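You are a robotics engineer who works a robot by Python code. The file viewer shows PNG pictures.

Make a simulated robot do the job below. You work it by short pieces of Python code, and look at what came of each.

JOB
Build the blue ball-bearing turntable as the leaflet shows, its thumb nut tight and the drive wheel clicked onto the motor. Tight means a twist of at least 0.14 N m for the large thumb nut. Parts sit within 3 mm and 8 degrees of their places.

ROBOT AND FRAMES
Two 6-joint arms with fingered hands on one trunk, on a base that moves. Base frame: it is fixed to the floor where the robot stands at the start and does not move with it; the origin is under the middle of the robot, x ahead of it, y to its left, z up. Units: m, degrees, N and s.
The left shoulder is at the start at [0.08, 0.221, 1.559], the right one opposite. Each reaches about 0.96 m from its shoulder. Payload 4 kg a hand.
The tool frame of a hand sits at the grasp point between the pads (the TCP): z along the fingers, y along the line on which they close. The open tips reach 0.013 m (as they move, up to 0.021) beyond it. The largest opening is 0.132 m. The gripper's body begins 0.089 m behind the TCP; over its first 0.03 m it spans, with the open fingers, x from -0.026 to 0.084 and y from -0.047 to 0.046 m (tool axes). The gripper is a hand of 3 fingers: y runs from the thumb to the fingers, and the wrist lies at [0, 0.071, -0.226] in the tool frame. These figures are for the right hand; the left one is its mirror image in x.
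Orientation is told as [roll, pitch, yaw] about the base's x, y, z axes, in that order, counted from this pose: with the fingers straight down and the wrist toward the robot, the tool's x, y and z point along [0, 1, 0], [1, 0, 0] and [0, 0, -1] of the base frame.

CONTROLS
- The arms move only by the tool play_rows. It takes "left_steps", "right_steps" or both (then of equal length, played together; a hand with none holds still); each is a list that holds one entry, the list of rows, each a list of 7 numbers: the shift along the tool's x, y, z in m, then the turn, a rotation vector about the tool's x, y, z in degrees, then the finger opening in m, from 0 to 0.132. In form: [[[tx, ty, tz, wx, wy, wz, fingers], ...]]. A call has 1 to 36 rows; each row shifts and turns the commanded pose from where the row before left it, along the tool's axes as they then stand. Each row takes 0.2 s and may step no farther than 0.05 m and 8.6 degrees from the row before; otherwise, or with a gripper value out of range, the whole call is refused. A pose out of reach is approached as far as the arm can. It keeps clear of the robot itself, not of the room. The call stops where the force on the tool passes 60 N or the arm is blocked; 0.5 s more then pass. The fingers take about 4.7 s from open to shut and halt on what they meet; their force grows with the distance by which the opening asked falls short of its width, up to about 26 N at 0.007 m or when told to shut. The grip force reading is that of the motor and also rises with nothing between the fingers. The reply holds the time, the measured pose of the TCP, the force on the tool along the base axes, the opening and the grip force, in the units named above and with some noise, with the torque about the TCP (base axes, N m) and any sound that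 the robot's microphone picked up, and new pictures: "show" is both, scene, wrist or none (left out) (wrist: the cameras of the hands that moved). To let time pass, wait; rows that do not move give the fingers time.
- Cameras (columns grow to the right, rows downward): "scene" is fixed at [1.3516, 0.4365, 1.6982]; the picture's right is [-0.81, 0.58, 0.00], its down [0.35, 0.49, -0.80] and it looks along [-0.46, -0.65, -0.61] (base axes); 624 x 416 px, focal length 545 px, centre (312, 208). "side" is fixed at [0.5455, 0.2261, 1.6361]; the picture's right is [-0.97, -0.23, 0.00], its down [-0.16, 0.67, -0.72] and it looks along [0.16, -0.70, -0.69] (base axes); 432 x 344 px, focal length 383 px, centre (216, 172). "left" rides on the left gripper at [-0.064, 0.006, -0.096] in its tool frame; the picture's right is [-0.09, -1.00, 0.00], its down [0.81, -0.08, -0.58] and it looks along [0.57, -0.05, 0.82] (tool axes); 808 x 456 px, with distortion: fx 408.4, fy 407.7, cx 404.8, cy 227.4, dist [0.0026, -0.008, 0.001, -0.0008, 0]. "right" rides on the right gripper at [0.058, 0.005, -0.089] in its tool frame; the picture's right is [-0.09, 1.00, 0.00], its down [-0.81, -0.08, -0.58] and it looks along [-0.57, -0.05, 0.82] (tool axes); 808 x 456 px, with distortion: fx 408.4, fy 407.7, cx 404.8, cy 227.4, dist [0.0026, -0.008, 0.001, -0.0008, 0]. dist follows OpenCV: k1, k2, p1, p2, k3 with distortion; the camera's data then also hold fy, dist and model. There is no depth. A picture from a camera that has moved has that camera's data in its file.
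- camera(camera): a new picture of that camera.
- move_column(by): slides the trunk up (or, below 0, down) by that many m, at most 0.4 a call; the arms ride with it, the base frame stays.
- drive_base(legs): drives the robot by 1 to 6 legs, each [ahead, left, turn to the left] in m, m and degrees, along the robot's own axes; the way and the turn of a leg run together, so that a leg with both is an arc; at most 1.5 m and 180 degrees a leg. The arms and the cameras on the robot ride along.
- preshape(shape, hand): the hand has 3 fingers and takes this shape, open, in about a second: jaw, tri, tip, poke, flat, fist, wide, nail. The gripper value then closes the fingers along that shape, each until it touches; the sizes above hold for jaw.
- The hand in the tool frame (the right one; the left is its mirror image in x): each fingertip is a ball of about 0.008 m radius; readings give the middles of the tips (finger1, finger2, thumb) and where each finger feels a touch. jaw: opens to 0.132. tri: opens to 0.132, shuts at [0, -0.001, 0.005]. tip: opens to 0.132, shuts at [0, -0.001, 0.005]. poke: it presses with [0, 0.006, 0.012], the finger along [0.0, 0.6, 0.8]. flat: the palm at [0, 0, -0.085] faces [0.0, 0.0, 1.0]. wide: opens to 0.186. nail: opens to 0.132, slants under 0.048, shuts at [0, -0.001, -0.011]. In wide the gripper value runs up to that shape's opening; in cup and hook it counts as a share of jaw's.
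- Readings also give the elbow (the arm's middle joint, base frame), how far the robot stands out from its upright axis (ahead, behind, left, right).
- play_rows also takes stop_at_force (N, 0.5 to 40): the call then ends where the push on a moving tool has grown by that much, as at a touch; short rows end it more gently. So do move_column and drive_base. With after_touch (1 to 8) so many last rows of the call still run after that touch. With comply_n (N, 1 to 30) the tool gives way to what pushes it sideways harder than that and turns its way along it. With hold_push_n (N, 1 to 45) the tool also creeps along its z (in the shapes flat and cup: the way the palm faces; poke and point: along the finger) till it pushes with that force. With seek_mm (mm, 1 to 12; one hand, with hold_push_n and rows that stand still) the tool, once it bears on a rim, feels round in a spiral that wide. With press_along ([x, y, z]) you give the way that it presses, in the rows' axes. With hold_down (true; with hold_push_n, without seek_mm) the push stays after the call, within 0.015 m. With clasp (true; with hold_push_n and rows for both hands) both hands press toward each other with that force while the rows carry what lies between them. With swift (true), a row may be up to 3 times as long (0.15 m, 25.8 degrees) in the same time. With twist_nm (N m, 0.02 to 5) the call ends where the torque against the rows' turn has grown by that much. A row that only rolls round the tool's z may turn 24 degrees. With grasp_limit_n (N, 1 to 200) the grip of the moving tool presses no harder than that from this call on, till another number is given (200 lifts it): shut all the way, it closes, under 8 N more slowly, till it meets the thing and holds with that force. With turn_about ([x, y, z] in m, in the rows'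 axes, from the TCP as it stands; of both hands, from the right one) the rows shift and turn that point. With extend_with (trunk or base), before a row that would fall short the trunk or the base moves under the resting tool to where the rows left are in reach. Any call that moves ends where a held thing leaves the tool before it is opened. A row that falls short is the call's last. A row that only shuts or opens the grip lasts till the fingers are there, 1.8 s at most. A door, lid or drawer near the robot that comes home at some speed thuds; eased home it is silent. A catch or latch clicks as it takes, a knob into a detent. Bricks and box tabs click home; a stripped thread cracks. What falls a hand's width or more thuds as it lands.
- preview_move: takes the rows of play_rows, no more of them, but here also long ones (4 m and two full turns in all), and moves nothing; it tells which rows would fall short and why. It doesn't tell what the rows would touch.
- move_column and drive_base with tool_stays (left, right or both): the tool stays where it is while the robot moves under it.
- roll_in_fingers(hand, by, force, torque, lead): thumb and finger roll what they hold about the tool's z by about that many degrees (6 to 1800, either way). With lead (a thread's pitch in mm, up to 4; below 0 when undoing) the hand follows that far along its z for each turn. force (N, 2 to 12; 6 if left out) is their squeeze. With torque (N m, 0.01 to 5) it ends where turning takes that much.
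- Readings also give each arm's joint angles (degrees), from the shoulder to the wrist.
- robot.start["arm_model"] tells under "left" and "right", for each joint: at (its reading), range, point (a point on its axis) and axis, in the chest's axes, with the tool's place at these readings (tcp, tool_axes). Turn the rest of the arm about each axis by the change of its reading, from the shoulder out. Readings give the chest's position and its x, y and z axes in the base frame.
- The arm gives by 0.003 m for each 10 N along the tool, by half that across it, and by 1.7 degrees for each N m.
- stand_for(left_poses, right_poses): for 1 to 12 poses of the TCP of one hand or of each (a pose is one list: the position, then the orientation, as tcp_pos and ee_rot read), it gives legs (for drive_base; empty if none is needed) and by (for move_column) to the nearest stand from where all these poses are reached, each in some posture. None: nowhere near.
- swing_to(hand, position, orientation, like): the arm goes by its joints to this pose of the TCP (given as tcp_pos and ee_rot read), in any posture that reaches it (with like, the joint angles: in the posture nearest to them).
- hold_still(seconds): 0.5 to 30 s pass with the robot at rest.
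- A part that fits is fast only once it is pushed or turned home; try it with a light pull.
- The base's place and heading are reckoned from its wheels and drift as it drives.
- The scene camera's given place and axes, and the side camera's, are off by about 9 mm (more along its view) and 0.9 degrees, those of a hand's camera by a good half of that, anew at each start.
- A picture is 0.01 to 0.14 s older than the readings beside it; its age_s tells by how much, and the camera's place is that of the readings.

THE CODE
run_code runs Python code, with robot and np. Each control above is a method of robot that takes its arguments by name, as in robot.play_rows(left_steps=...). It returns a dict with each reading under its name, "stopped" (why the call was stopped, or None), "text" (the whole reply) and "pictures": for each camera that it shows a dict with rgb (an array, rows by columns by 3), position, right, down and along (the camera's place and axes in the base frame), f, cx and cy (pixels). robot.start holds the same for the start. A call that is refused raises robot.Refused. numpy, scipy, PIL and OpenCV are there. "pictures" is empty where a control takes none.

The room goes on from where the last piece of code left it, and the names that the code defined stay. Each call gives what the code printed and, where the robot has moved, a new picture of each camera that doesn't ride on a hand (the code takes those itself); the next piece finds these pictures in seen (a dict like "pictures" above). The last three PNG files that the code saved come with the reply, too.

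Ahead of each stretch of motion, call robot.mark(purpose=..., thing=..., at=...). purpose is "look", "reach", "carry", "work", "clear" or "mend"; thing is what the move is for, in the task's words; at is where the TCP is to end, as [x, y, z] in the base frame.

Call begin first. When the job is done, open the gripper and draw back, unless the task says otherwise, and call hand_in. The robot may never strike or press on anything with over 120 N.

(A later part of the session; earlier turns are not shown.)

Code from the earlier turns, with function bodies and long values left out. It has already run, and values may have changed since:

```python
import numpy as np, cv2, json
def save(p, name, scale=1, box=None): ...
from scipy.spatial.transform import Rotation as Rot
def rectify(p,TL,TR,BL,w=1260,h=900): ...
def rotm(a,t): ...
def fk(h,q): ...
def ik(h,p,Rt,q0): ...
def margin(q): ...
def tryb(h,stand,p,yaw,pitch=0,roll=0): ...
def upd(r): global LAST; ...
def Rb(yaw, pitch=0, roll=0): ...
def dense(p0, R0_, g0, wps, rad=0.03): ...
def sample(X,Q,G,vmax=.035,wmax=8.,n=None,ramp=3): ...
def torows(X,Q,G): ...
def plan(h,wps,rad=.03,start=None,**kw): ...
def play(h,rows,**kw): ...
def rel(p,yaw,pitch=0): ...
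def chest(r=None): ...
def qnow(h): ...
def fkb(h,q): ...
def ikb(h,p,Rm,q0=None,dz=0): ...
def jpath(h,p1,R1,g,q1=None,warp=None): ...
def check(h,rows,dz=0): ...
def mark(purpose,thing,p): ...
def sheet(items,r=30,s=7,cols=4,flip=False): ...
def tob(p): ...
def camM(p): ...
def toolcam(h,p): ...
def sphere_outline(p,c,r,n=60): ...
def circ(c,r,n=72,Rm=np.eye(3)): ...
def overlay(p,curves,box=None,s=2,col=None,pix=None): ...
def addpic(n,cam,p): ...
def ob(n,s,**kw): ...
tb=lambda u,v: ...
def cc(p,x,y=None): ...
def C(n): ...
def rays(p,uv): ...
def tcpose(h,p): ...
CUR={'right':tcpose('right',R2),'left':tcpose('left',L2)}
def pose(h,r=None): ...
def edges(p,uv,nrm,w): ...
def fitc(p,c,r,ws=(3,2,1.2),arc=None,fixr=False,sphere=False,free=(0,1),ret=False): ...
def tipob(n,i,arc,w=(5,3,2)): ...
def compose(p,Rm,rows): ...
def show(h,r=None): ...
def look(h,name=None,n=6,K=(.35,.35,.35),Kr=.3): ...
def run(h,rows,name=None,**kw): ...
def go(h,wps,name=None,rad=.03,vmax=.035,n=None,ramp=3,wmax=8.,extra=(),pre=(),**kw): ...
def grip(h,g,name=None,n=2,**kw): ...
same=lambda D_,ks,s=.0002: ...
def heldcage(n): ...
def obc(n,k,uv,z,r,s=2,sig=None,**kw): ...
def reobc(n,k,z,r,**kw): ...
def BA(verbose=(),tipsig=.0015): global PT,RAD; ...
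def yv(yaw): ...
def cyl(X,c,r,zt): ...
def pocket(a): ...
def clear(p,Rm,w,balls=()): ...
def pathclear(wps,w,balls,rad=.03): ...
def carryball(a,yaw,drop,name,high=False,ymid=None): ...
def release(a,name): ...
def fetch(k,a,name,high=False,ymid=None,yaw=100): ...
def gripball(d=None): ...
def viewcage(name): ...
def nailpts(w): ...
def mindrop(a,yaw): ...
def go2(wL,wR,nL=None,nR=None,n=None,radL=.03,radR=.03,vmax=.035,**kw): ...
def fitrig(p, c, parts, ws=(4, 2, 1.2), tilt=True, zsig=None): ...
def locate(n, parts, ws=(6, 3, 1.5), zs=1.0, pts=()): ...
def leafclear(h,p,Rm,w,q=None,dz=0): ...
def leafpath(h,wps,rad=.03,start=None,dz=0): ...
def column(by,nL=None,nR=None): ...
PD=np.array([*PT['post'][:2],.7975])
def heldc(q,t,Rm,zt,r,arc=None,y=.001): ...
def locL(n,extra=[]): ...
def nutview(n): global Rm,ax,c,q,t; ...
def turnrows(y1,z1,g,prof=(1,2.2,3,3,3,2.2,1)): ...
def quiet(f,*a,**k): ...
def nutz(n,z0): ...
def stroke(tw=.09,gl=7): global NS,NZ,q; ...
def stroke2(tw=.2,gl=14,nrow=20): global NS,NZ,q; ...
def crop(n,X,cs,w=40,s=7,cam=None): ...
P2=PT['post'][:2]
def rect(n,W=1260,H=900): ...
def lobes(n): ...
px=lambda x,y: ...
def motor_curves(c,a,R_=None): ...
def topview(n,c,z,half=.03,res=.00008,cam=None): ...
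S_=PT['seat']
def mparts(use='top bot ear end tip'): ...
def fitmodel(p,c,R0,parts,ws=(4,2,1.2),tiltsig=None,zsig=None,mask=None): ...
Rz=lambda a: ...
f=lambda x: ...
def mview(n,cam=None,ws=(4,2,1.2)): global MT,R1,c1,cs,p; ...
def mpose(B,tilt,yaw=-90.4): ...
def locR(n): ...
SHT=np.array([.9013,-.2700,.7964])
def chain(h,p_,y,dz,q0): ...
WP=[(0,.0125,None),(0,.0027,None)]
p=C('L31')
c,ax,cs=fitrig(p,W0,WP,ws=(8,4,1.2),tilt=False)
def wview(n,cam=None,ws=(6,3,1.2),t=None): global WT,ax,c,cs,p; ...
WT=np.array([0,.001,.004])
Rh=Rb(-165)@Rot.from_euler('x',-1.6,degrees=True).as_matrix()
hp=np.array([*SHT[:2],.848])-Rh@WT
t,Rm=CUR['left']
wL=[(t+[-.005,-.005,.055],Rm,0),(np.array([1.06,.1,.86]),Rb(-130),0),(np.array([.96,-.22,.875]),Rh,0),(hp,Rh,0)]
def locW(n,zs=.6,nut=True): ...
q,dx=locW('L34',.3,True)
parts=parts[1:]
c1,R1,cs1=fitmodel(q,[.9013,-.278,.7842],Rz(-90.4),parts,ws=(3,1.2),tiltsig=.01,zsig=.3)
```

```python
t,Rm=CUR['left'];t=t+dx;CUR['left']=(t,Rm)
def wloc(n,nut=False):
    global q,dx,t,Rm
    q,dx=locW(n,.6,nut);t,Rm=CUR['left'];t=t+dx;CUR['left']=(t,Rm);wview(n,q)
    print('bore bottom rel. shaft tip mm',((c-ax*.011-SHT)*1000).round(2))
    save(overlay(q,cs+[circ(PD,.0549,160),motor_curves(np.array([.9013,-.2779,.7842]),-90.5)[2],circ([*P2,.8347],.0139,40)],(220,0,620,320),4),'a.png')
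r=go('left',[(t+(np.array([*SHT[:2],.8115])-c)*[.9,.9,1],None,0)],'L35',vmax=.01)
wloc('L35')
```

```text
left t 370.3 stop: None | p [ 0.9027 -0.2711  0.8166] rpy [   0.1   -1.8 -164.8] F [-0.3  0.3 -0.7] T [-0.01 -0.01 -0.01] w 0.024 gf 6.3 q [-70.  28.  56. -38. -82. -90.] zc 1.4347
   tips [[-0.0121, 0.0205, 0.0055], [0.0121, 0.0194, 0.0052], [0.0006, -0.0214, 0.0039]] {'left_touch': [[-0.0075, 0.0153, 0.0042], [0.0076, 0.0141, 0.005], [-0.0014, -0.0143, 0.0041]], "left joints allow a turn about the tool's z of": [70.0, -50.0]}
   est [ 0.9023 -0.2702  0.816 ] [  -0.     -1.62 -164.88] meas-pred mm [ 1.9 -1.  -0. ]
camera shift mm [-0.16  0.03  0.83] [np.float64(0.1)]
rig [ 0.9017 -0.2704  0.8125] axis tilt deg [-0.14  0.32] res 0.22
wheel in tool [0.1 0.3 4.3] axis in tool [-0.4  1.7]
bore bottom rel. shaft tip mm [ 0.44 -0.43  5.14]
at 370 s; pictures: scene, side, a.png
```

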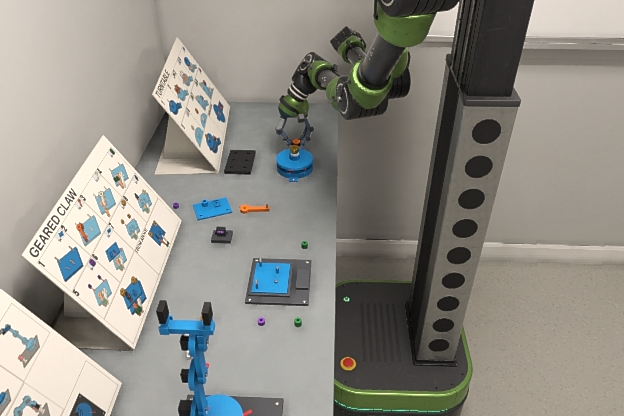

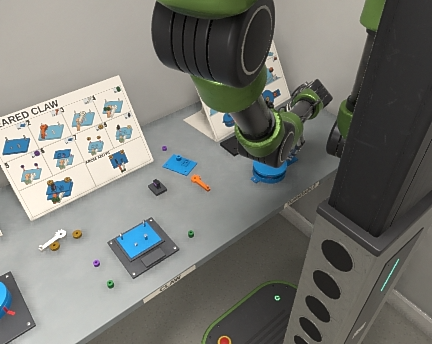

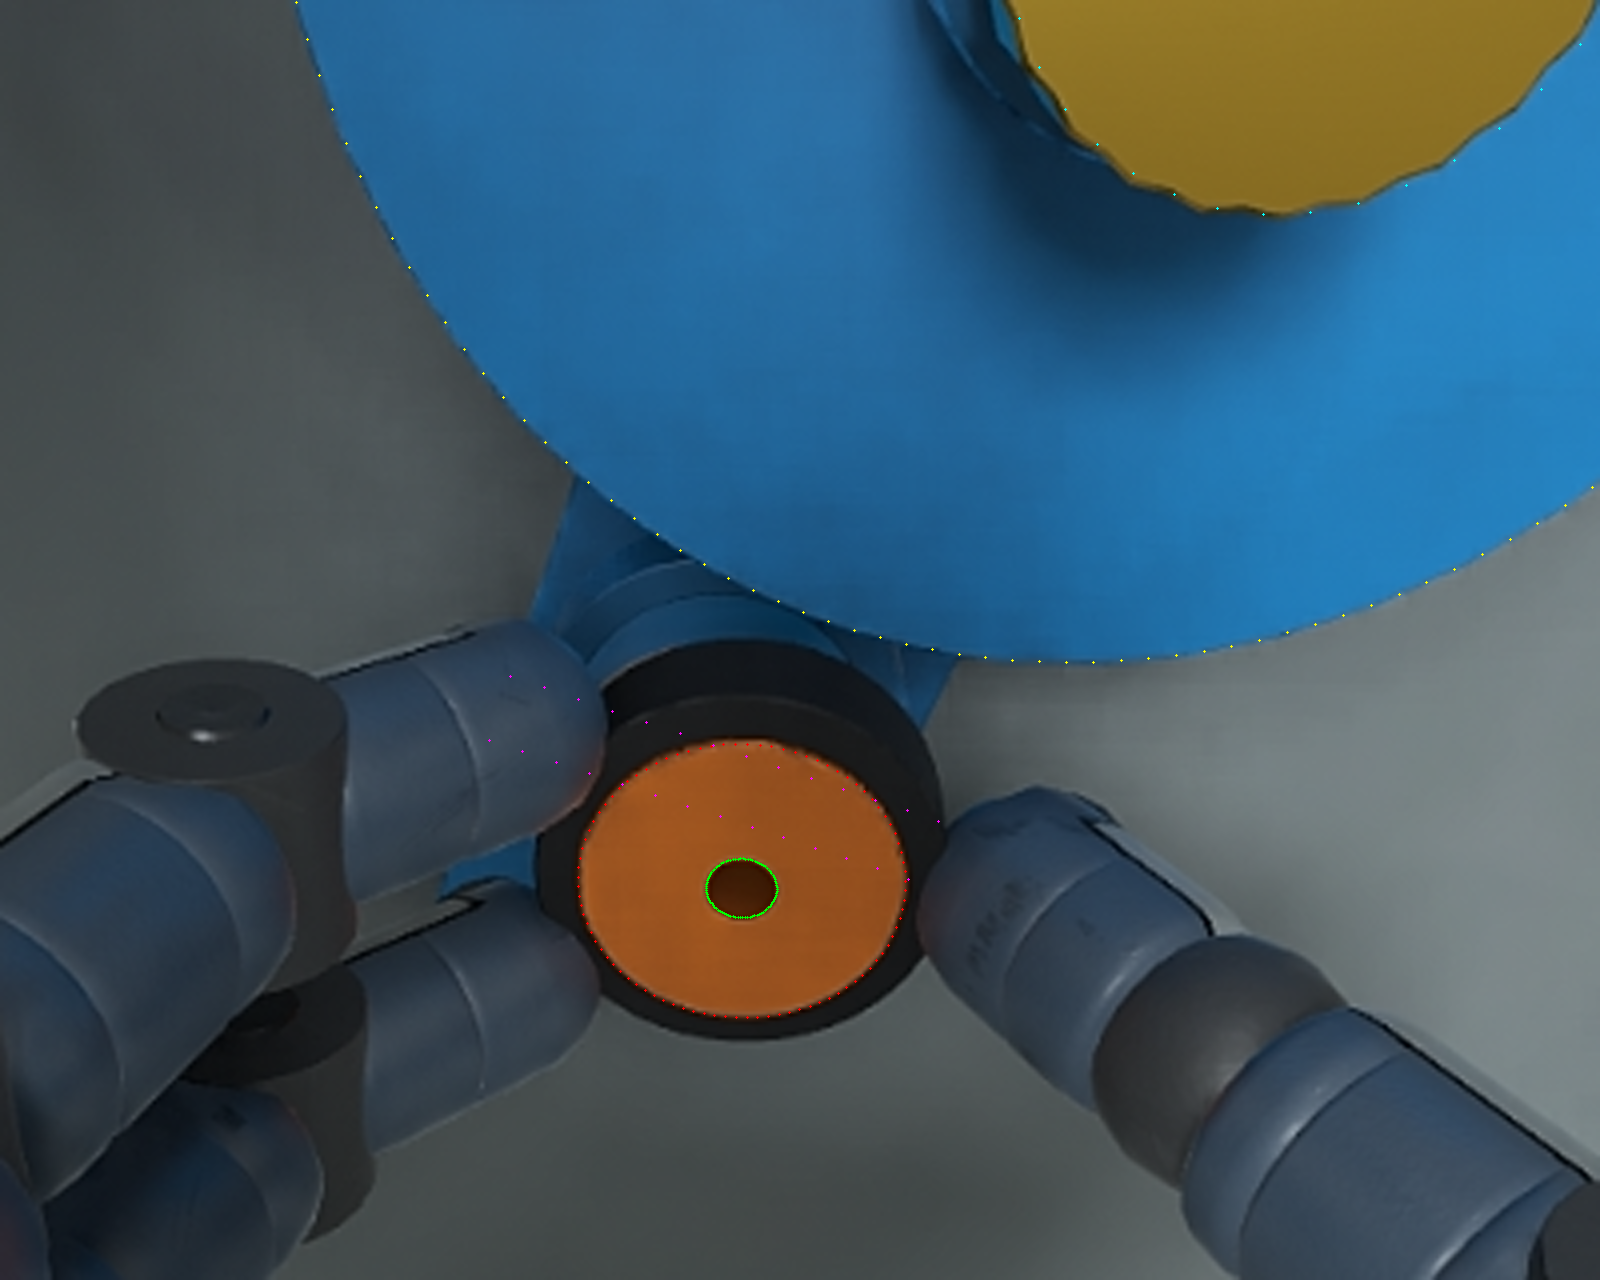

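```python
print(locW('L35',.6,True)[1])
r=go('left',[(t+[-.0004,.0003,-.003],None,0),(t+[-.0004,.0003,-.014],None,0)],'L36',rad=.001,vmax=.0015,ramp=1,stop_at_force=3)
wloc('L36',True);print(r['text'][-250:])
```

```text
camera shift mm [-0.01  0.04  0.89] [np.float64(0.22), np.float64(0.46)]
[-0.      0.      0.0009]
left t 372.5 stop: stopped in row 9 (left hand): the force on the tool changed by as much as was asked; the commanded pose now lies on the row's line, as far along as the tool got | p [ 0.9024 -0.2708  0.808 ] rpy [   0.    -1.8 -164.8] F [0.  0.1 1.7] T [ 0.02 -0.03  0.01] w 0.0243 gf 6.2 q [-70.  28.  54. -39. -81. -89.] zc 1.4347
   tips [[-0.0121, 0.0205, 0.0055], [0.0121, 0.0194, 0.0052], [0.0006, -0.0214, 0.0039]] {'left_touch': [[-0.0083, 0.0163, 0.0051], [0.0079, 0.0148, 0.0057], [-0.0013, -0.0147, 0.0035]], "left joints allow a turn about the tool's z of": [70.0, -50.0]}
   est [ 0.902 -0.27   0.808] [  -0.     -1.67 -164.85] meas-pred mm [ 0.8 -0.3  5.2]
camera shift mm [-0.85  0.29  1.93] [np.float64(0.54), np.float64(0.32)]
rig [ 0.9009 -0.2704  0.8059] axis tilt deg [ 1.65 -9.55] res 0.13
wheel in tool [0.7 0.3 4. ] axis in tool [9.6 2.5]
bore bottom rel. shaft tip mm [-0.72  1.39 -1.32]

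chest axes: [[0.789, -0.6144, -0.0009], [0.6144, 0.789, 0.0018], [-0.0004, -0.002, 1.0]]
stopped in row 9 (left hand): the force on the tool changed by as much as was asked; the commanded pose now lies on the row's line, as far along as the tool got
at 372 s; pictures: scene, side, a.png
```

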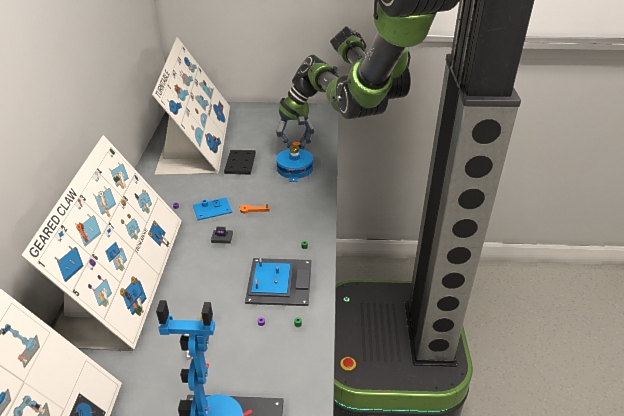

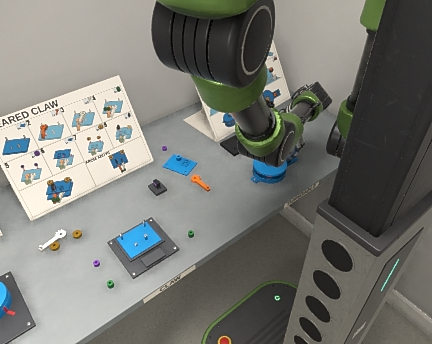

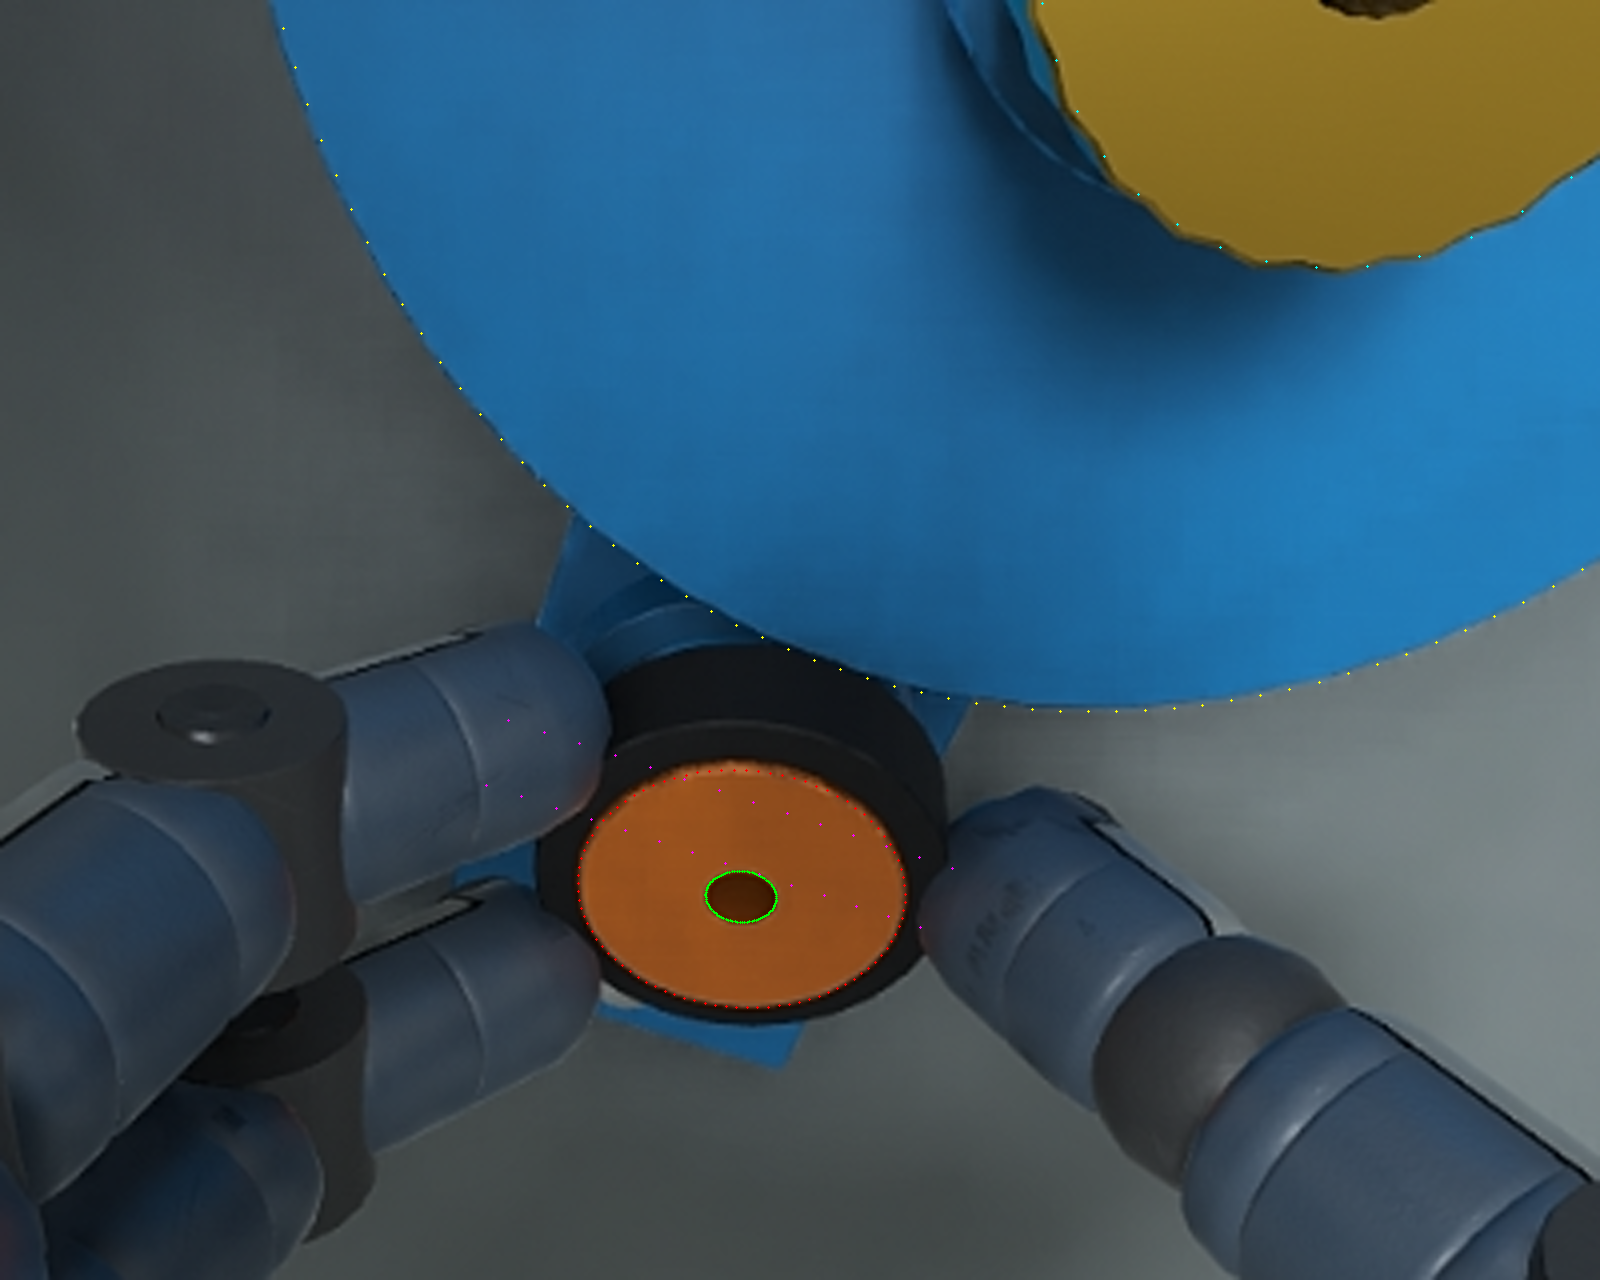

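```python
RO=np.array([.9010,-.2789,.7743])
FX=[([*P2,.8347],.0139,[(185,340)]),(RO,.0184,[(95,135)])]
for n in ['L34','L35','L36']:
    q,dx=locate(n,FX,ws=(6,3,1.2),zs=.6)
    print(n,'platter',fitc(q,PD,.0549,arc=[(170,350)],fixr=True),fitrig(q,PD,[(0,.0549,[(170,350)])],zsig=.1)[1])
    cc_,ax_,_=fitrig(q,c if n=='L36' else np.array([.9017,-.2704,.8125]) if n=='L35' else np.array([.9007,-.2719,.8513]),WP+[(-.001,.016,[(60,120),(235,305)]),(-.0102,.016,[(95,120),(20,55)])],ws=(6,3,1.2))
    print('   bore bottom rel. shaft',((cc_-ax_*.011-SHT)*1000).round(2))
print(PD)
save(overlay(q,_+[circ(PD,.0549,160),circ(RO,.0184,60)],(330,120,490,280),8),'a.png')
```

```text
camera shift mm [-1.01  0.54  0.52] [np.float64(0.19), np.float64(0.22)]
rig [ 0.9034 -0.1994  0.7975] axis tilt deg [ 1.83 -1.25] res 0.1
L34 platter (array([ 0.9026, -0.199 ,  0.7975]), 0.0549, 0.05, 38) [ 0.0319 -0.0219  0.9993]
rig [ 0.9005 -0.2717  0.8521] axis tilt deg [ 0.11 -0.2 ] res 0.22
   bore bottom rel. shaft [-0.82 -1.61 44.68]
camera shift mm [-0.09  0.14  1.53] [np.float64(0.32), np.float64(0.21)]
rig [ 0.9025 -0.1994  0.7975] axis tilt deg [-0.9  -1.05] res 0.06
L35 platter (array([ 0.9029, -0.1991,  0.7975]), 0.0549, 0.14, 40) [-0.0158 -0.0182  0.9997]
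rig [ 0.9017 -0.2701  0.8135] axis tilt deg [ 0.08 -0.23] res 0.21
   bore bottom rel. shaft [ 0.4  -0.04  6.1 ]
camera shift mm [-0.74  0.35  1.78] [np.float64(0.28), np.float64(0.2)]
rig [ 0.9017 -0.1998  0.7975] axis tilt deg [-2.42 -3.42] res 0.13
L36 platter (array([ 0.9026, -0.1984,  0.7975]), 0.0549, 0.34, 37) [-0.0423 -0.0596  0.9973]
rig [ 0.9009 -0.2699  0.8063] axis tilt deg [ 1.72 -9.54] res 0.23
   bore bottom rel. shaft [-0.77  1.91 -0.9 ]
[ 0.9026 -0.1988  0.7975]
at 372 s; pictures: a.png
```

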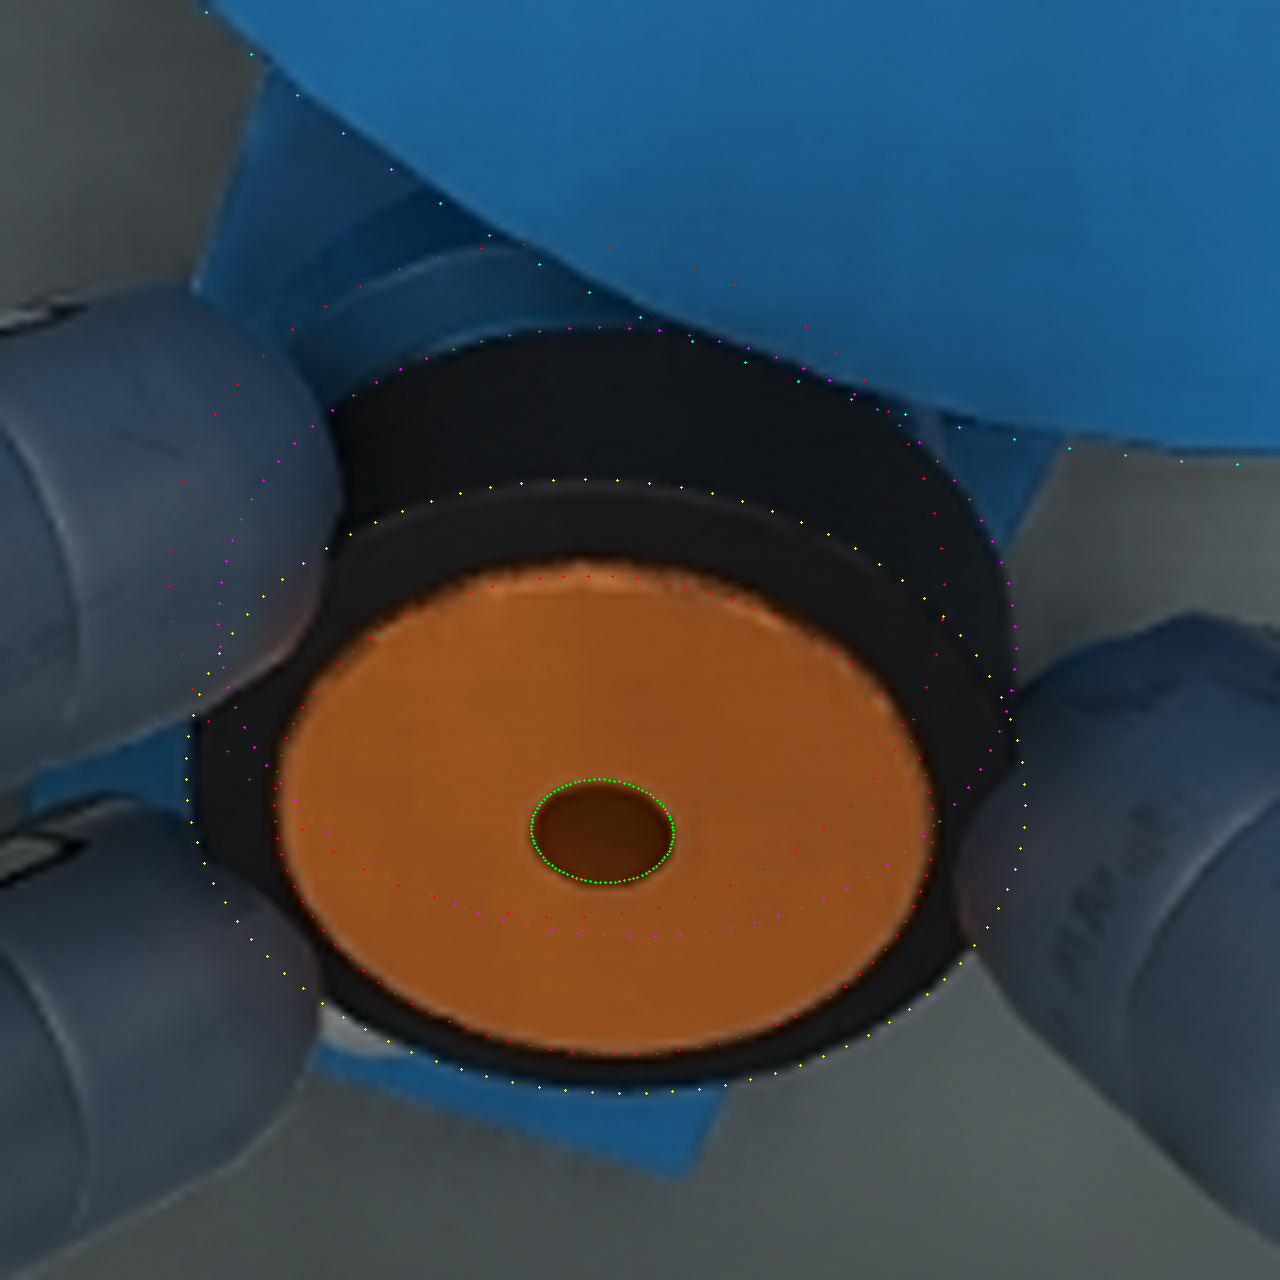

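```python
mark('mend','drive wheel',[*SHT[:2],.814])
WP2=WP+[(-.001,.016,[(60,120),(235,305)]),(-.0102,.016,[(95,120),(20,55)])]
def wloc(n):
    global q,dx,t,Rm,c,ax,cs,WT
    q,dx=locate(n,FX+[(PD,.0549,[(170,200),(290,350)])],ws=(8,3,1.2),zs=.6);t,Rm=CUR['left'];t=t+dx;CUR['left']=(t,Rm)
    c,ax,cs=fitrig(q,t+Rm@WT,WP2,ws=(6,3,1.2));WT=Rm.T@(c-t);print('wheel in tool',(WT*1000).round(1),'axis in tool',np.degrees(Rm.T@ax)[:2].round(1))
    print('bore bottom rel. shaft tip mm',((c-ax*.011-SHT)*1000).round(2),'platter',fitc(q,PD,.0549,arc=[(170,350)],fixr=True))
    save(overlay(q,cs[:2]+[circ(PD,.0549,160),circ(RO,.0184,40),circ([*P2,.8347],.0139,40)],(220,0,620,320),4),'a.png')
def wtarget(B):
    Rc=Rot.align_vectors([[0,0,1.]],[ax])[0].as_matrix();b=c-ax*.011
    return np.array(B)+Rc@(t-b),Rc@Rm
tp,Rp=wtarget(SHT+[0,-.0006,.0025])
r=go('left',[(t+[0,0,.003],Rm,0),(tp,Rp,0)],'L37',rad=.001,vmax=.002,wmax=4,ramp=1,grasp_limit_n=10)
wloc('L37')
```

```text
left t 374.0 stop: None | p [ 0.9028 -0.2692  0.8126] rpy [   9.6   -2.7 -165.1] F [ 0.1 -0.3 -0.4] T [ 0.01  0.03 -0.01] w 0.0239 gf 10.1 q [-69.  20.  67. -37. -76. -87.] zc 1.4347
   tips [[-0.0121, 0.0205, 0.0055], [0.0121, 0.0194, 0.0052], [0.0006, -0.0208, 0.0036]] {'left_touch': [[-0.0088, 0.0148, 0.0052], [0.0078, 0.014, 0.006], [-0.001, -0.0155, 0.0037]], "left joints allow a turn about the tool's z of": [70.0, -280.0]}
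   est [ 0.9018 -0.269   0.8132] [   9.66   -2.6  -165.19] meas-pred mm [ 1.   0.5 -1.3]
camera shift mm [0.41 0.58 0.61] [np.float64(0.27), np.float64(0.75), np.float64(0.29)]
rig [ 0.9016 -0.2689  0.8104] axis tilt deg [-0.6  6.4] res 0.25
wheel in tool [-0.3  0.5  3.5] axis in tool [3.3 1.5]
bore bottom rel. shaft tip mm [ 0.46 -0.15  3.07] platter (array([ 0.9024, -0.1988,  0.7975]), 0.0549, 0.17, 41)
at 374 s; pictures: scene, side, a.png
```

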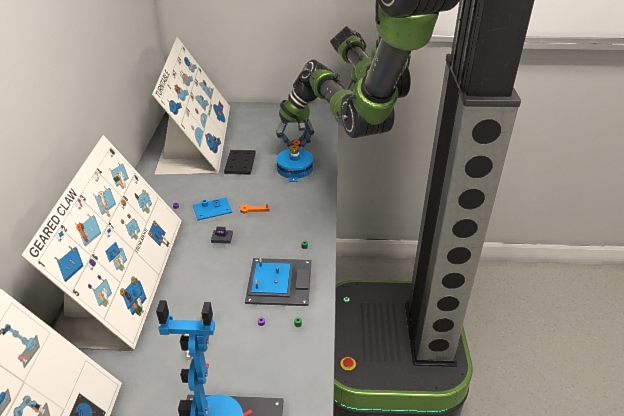

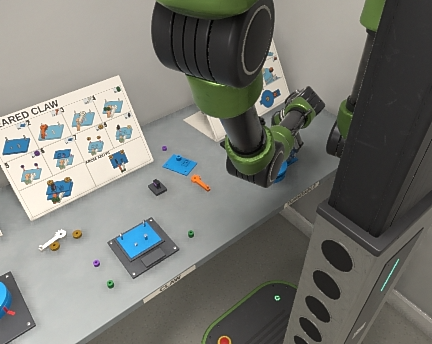

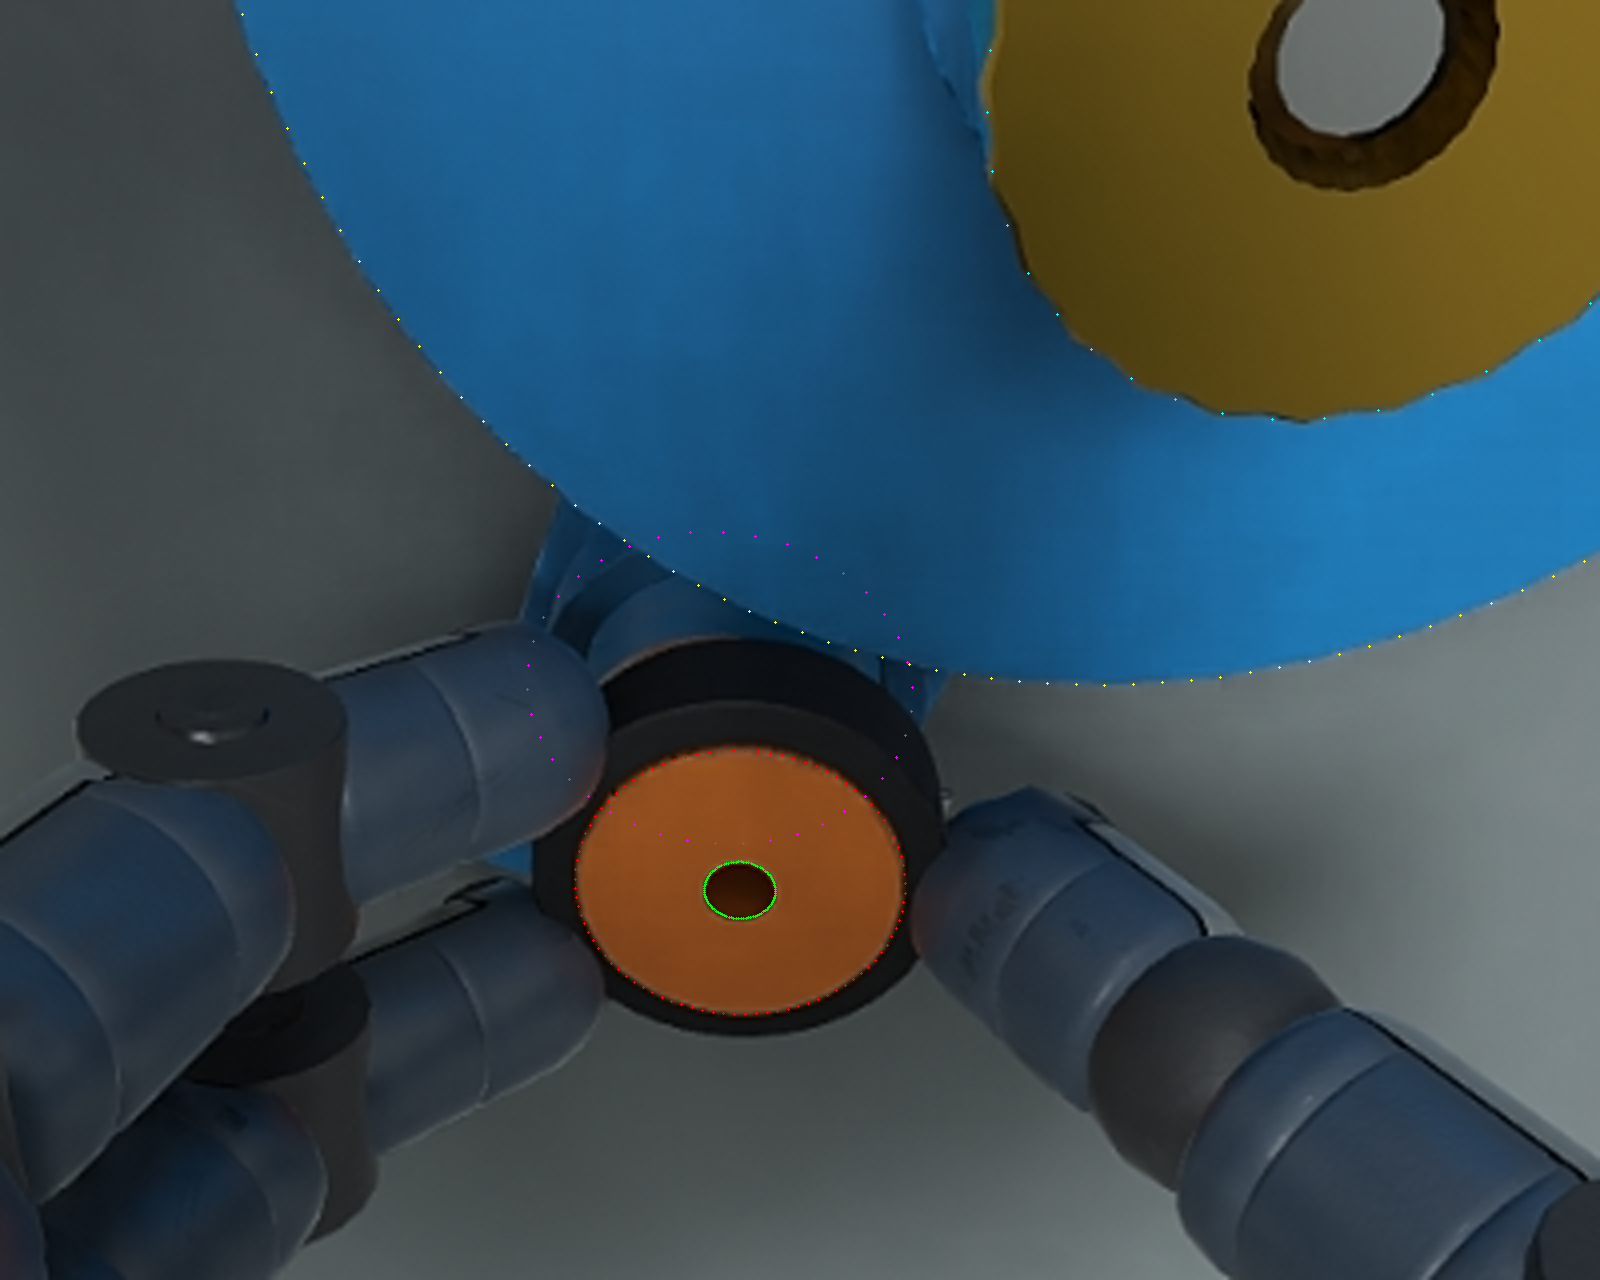

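```python
tp,Rp=wtarget(SHT+[0,-.0005,.002])
r=go('left',[(tp,Rp,0)],'L38',vmax=.002,wmax=3,ramp=1)
wloc('L38')
```

```text
left t 375.4 stop: None | p [ 0.9023 -0.2709  0.811 ] rpy [   3.2   -1.6 -164.9] F [ 0.3  0.1 -0.5] T [0.02 0.03 0.02] w 0.0239 gf 10.0 q [-70.  26.  59. -39. -80. -88.] zc 1.4347
   tips [[-0.0121, 0.0205, 0.0055], [0.0121, 0.0194, 0.0052], [0.0006, -0.0208, 0.0036]] {'left_touch': [[-0.0085, 0.0147, 0.0048], [0.0083, 0.0144, 0.0049], [-0.0011, -0.0153, 0.0037]], "left joints allow a turn about the tool's z of": [70.0, -70.0]}
   est [ 0.9023 -0.2704  0.8122] [   3.27   -1.55 -164.92] meas-pred mm [ 1.3 -0.1 -1.8]
camera shift mm [-1.25 -0.47  1.27] [np.float64(0.35), np.float64(0.21), np.float64(0.25)]
rig [ 0.9005 -0.271   0.8101] axis tilt deg [ 0.09 -0.25] res 0.26
wheel in tool [-0.2  0.5  3.5] axis in tool [3.5 1.5]
bore bottom rel. shaft tip mm [-0.8  -1.    2.65] platter (array([ 0.9022, -0.1991,  0.7975]), 0.0549, 0.18, 38)
at 375 s; pictures: scene, side, a.png
```

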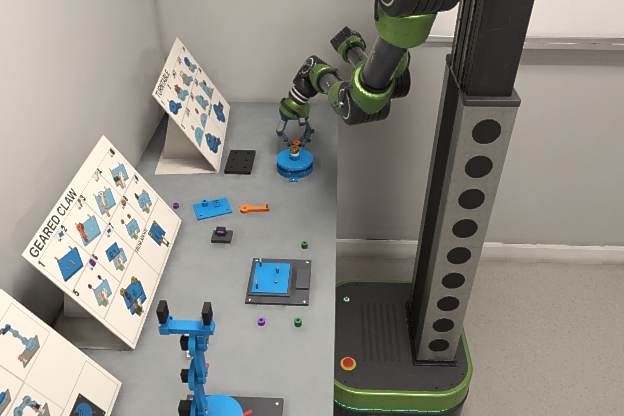

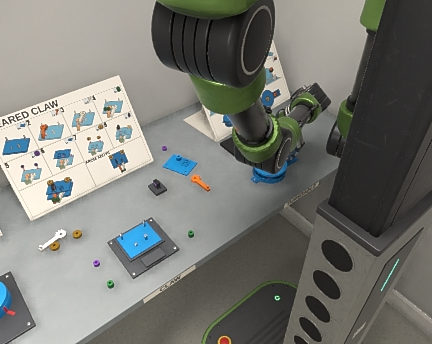

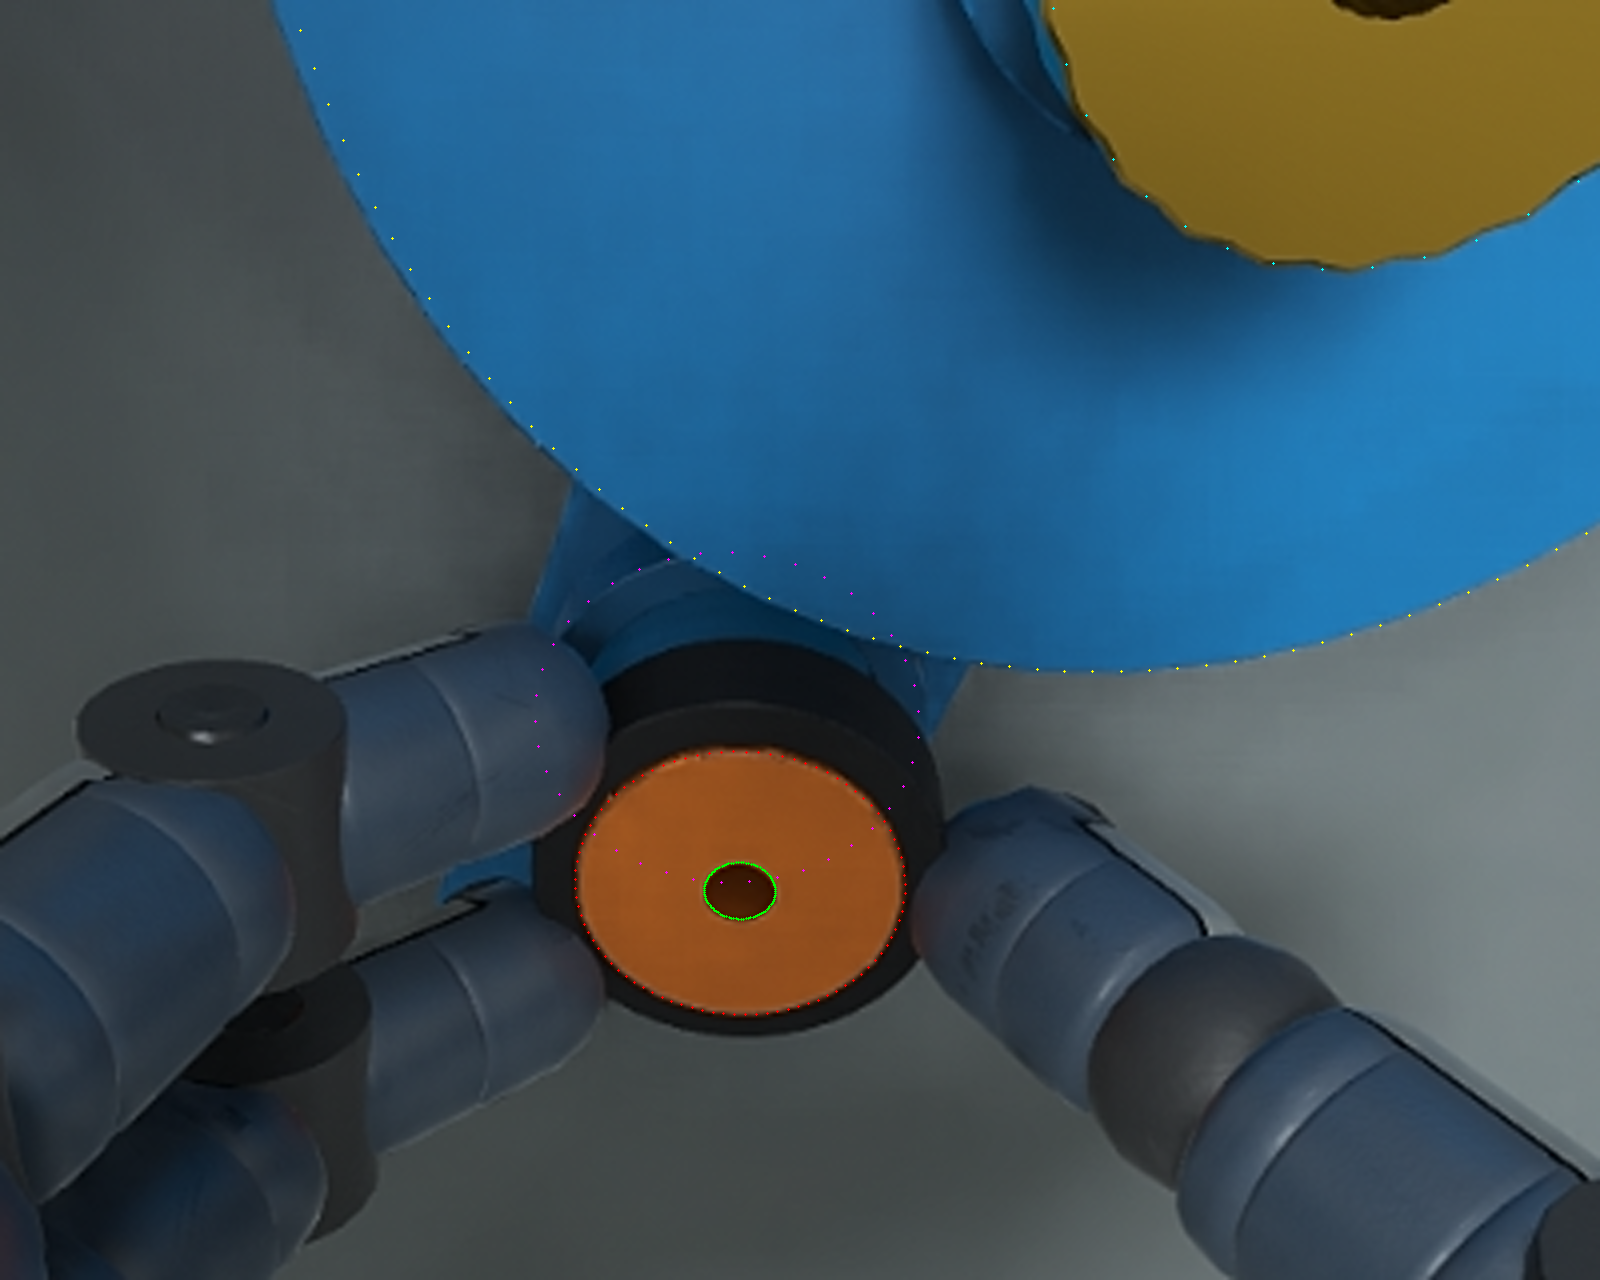

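```python
MC2=np.array([.9013,-.2779,.7842])
tabs=[np.linspace(PT['tabA'],PT['tabA']+[.0006,.075,0],40),np.linspace(PT['tabB'],PT['tabB']+[.0006,.075,0],40)]
ims=[]
for n in ['L34','L37','L38']:
    q_,_d=locate(n,FX+[(PD,.0549,[(170,200),(290,350)])],ws=(8,3,1.2),zs=.6)
    m_=motor_curves(MC2,-90.5)
    im=crop(n,MC2+[0,.006,0],[m_[0],m_[2],circ(RO,.0184,40),circ(RO,.01464,40)]+tabs,w=64,s=4,cam=q_);ims.append((255*(im/255.)**.6).astype(np.uint8))
save(np.hstack(ims),'a.png')
```

```text
camera shift mm [-1.05  0.54  0.61] [np.float64(0.19), np.float64(0.2), np.float64(0.04)]
camera shift mm [0.41 0.58 0.61] [np.float64(0.27), np.float64(0.75), np.float64(0.29)]
camera shift mm [-1.25 -0.47  1.27] [np.float64(0.35), np.float64(0.21), np.float64(0.25)]
at 375 s; pictures: a.png
```

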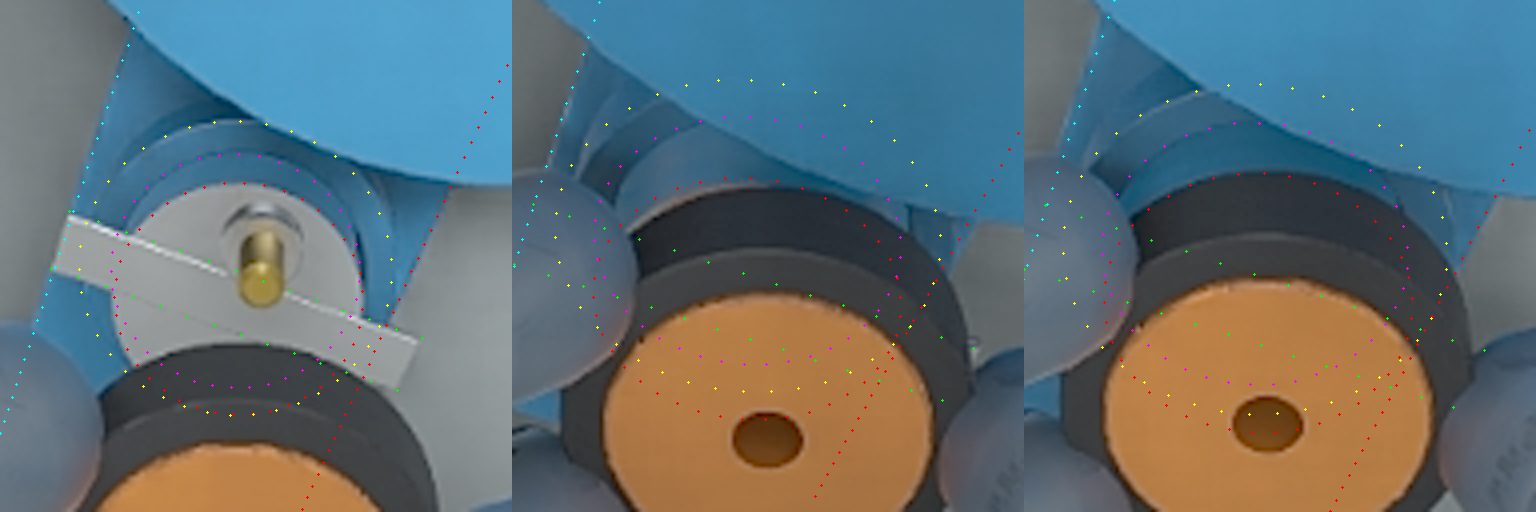

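```python
mark('carry','drive wheel',[*SHT[:2],.803])
r=go('left',[(t+[.0005,.0002,-.001],None,0),(t+[.0005,.0002,-.0115],None,0)],'L39',rad=.0005,vmax=.001,ramp=1,stop_at_force=3)
wloc('L39');print(r['text'][-250:])
```

```text
left t 378.4 stop: stopped in row 13 (left hand): the force on the tool changed by as much as was asked; the commanded pose now lies on the row's line, as far along as the tool got | p [ 0.9029 -0.2701  0.8029] rpy [   3.2   -1.6 -164.9] F [ 0.1 -0.3  1.3] T [-0.01 -0.03 -0.02] w 0.0241 gf 10.2 q [-70.  26.  57. -39. -78. -87.] zc 1.4347
   tips [[-0.0122, 0.0188, 0.0045], [0.0121, 0.0194, 0.0052], [0.0006, -0.0208, 0.0036]] {'left_touch': [[-0.0087, 0.015, 0.0047], [0.0076, 0.0143, 0.0041], [-0.001, -0.0144, 0.0036]], "left joints allow a turn about the tool's z of": [70.0, -60.0], 'heard': 'snap'}
   est [ 0.9023 -0.2705  0.8031] [   3.24   -1.56 -164.91] meas-pred mm [1.9 0.6 1.1]
camera shift mm [-0.8   0.05  1.87] [np.float64(0.35), np.float64(0.28), np.float64(0.22)]
rig [ 0.9011 -0.2706  0.8015] axis tilt deg [0.1  0.04] res 0.2
wheel in tool [-0.1  0.3  3.5] axis in tool [3.2 1.5]
bore bottom rel. shaft tip mm [-0.24 -0.65 -5.93] platter (array([ 0.9022, -0.199 ,  0.7975]), 0.0549, 0.25, 41)
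 [[0.789, -0.6144, -0.001], [0.6144, 0.789, 0.0017], [-0.0002, -0.002, 1.0]]
heard: snap
stopped in row 13 (left hand): the force on the tool changed by as much as was asked; the commanded pose now lies on the row's line, as far along as the tool got
at 378 s; pictures: scene, side, a.png
```

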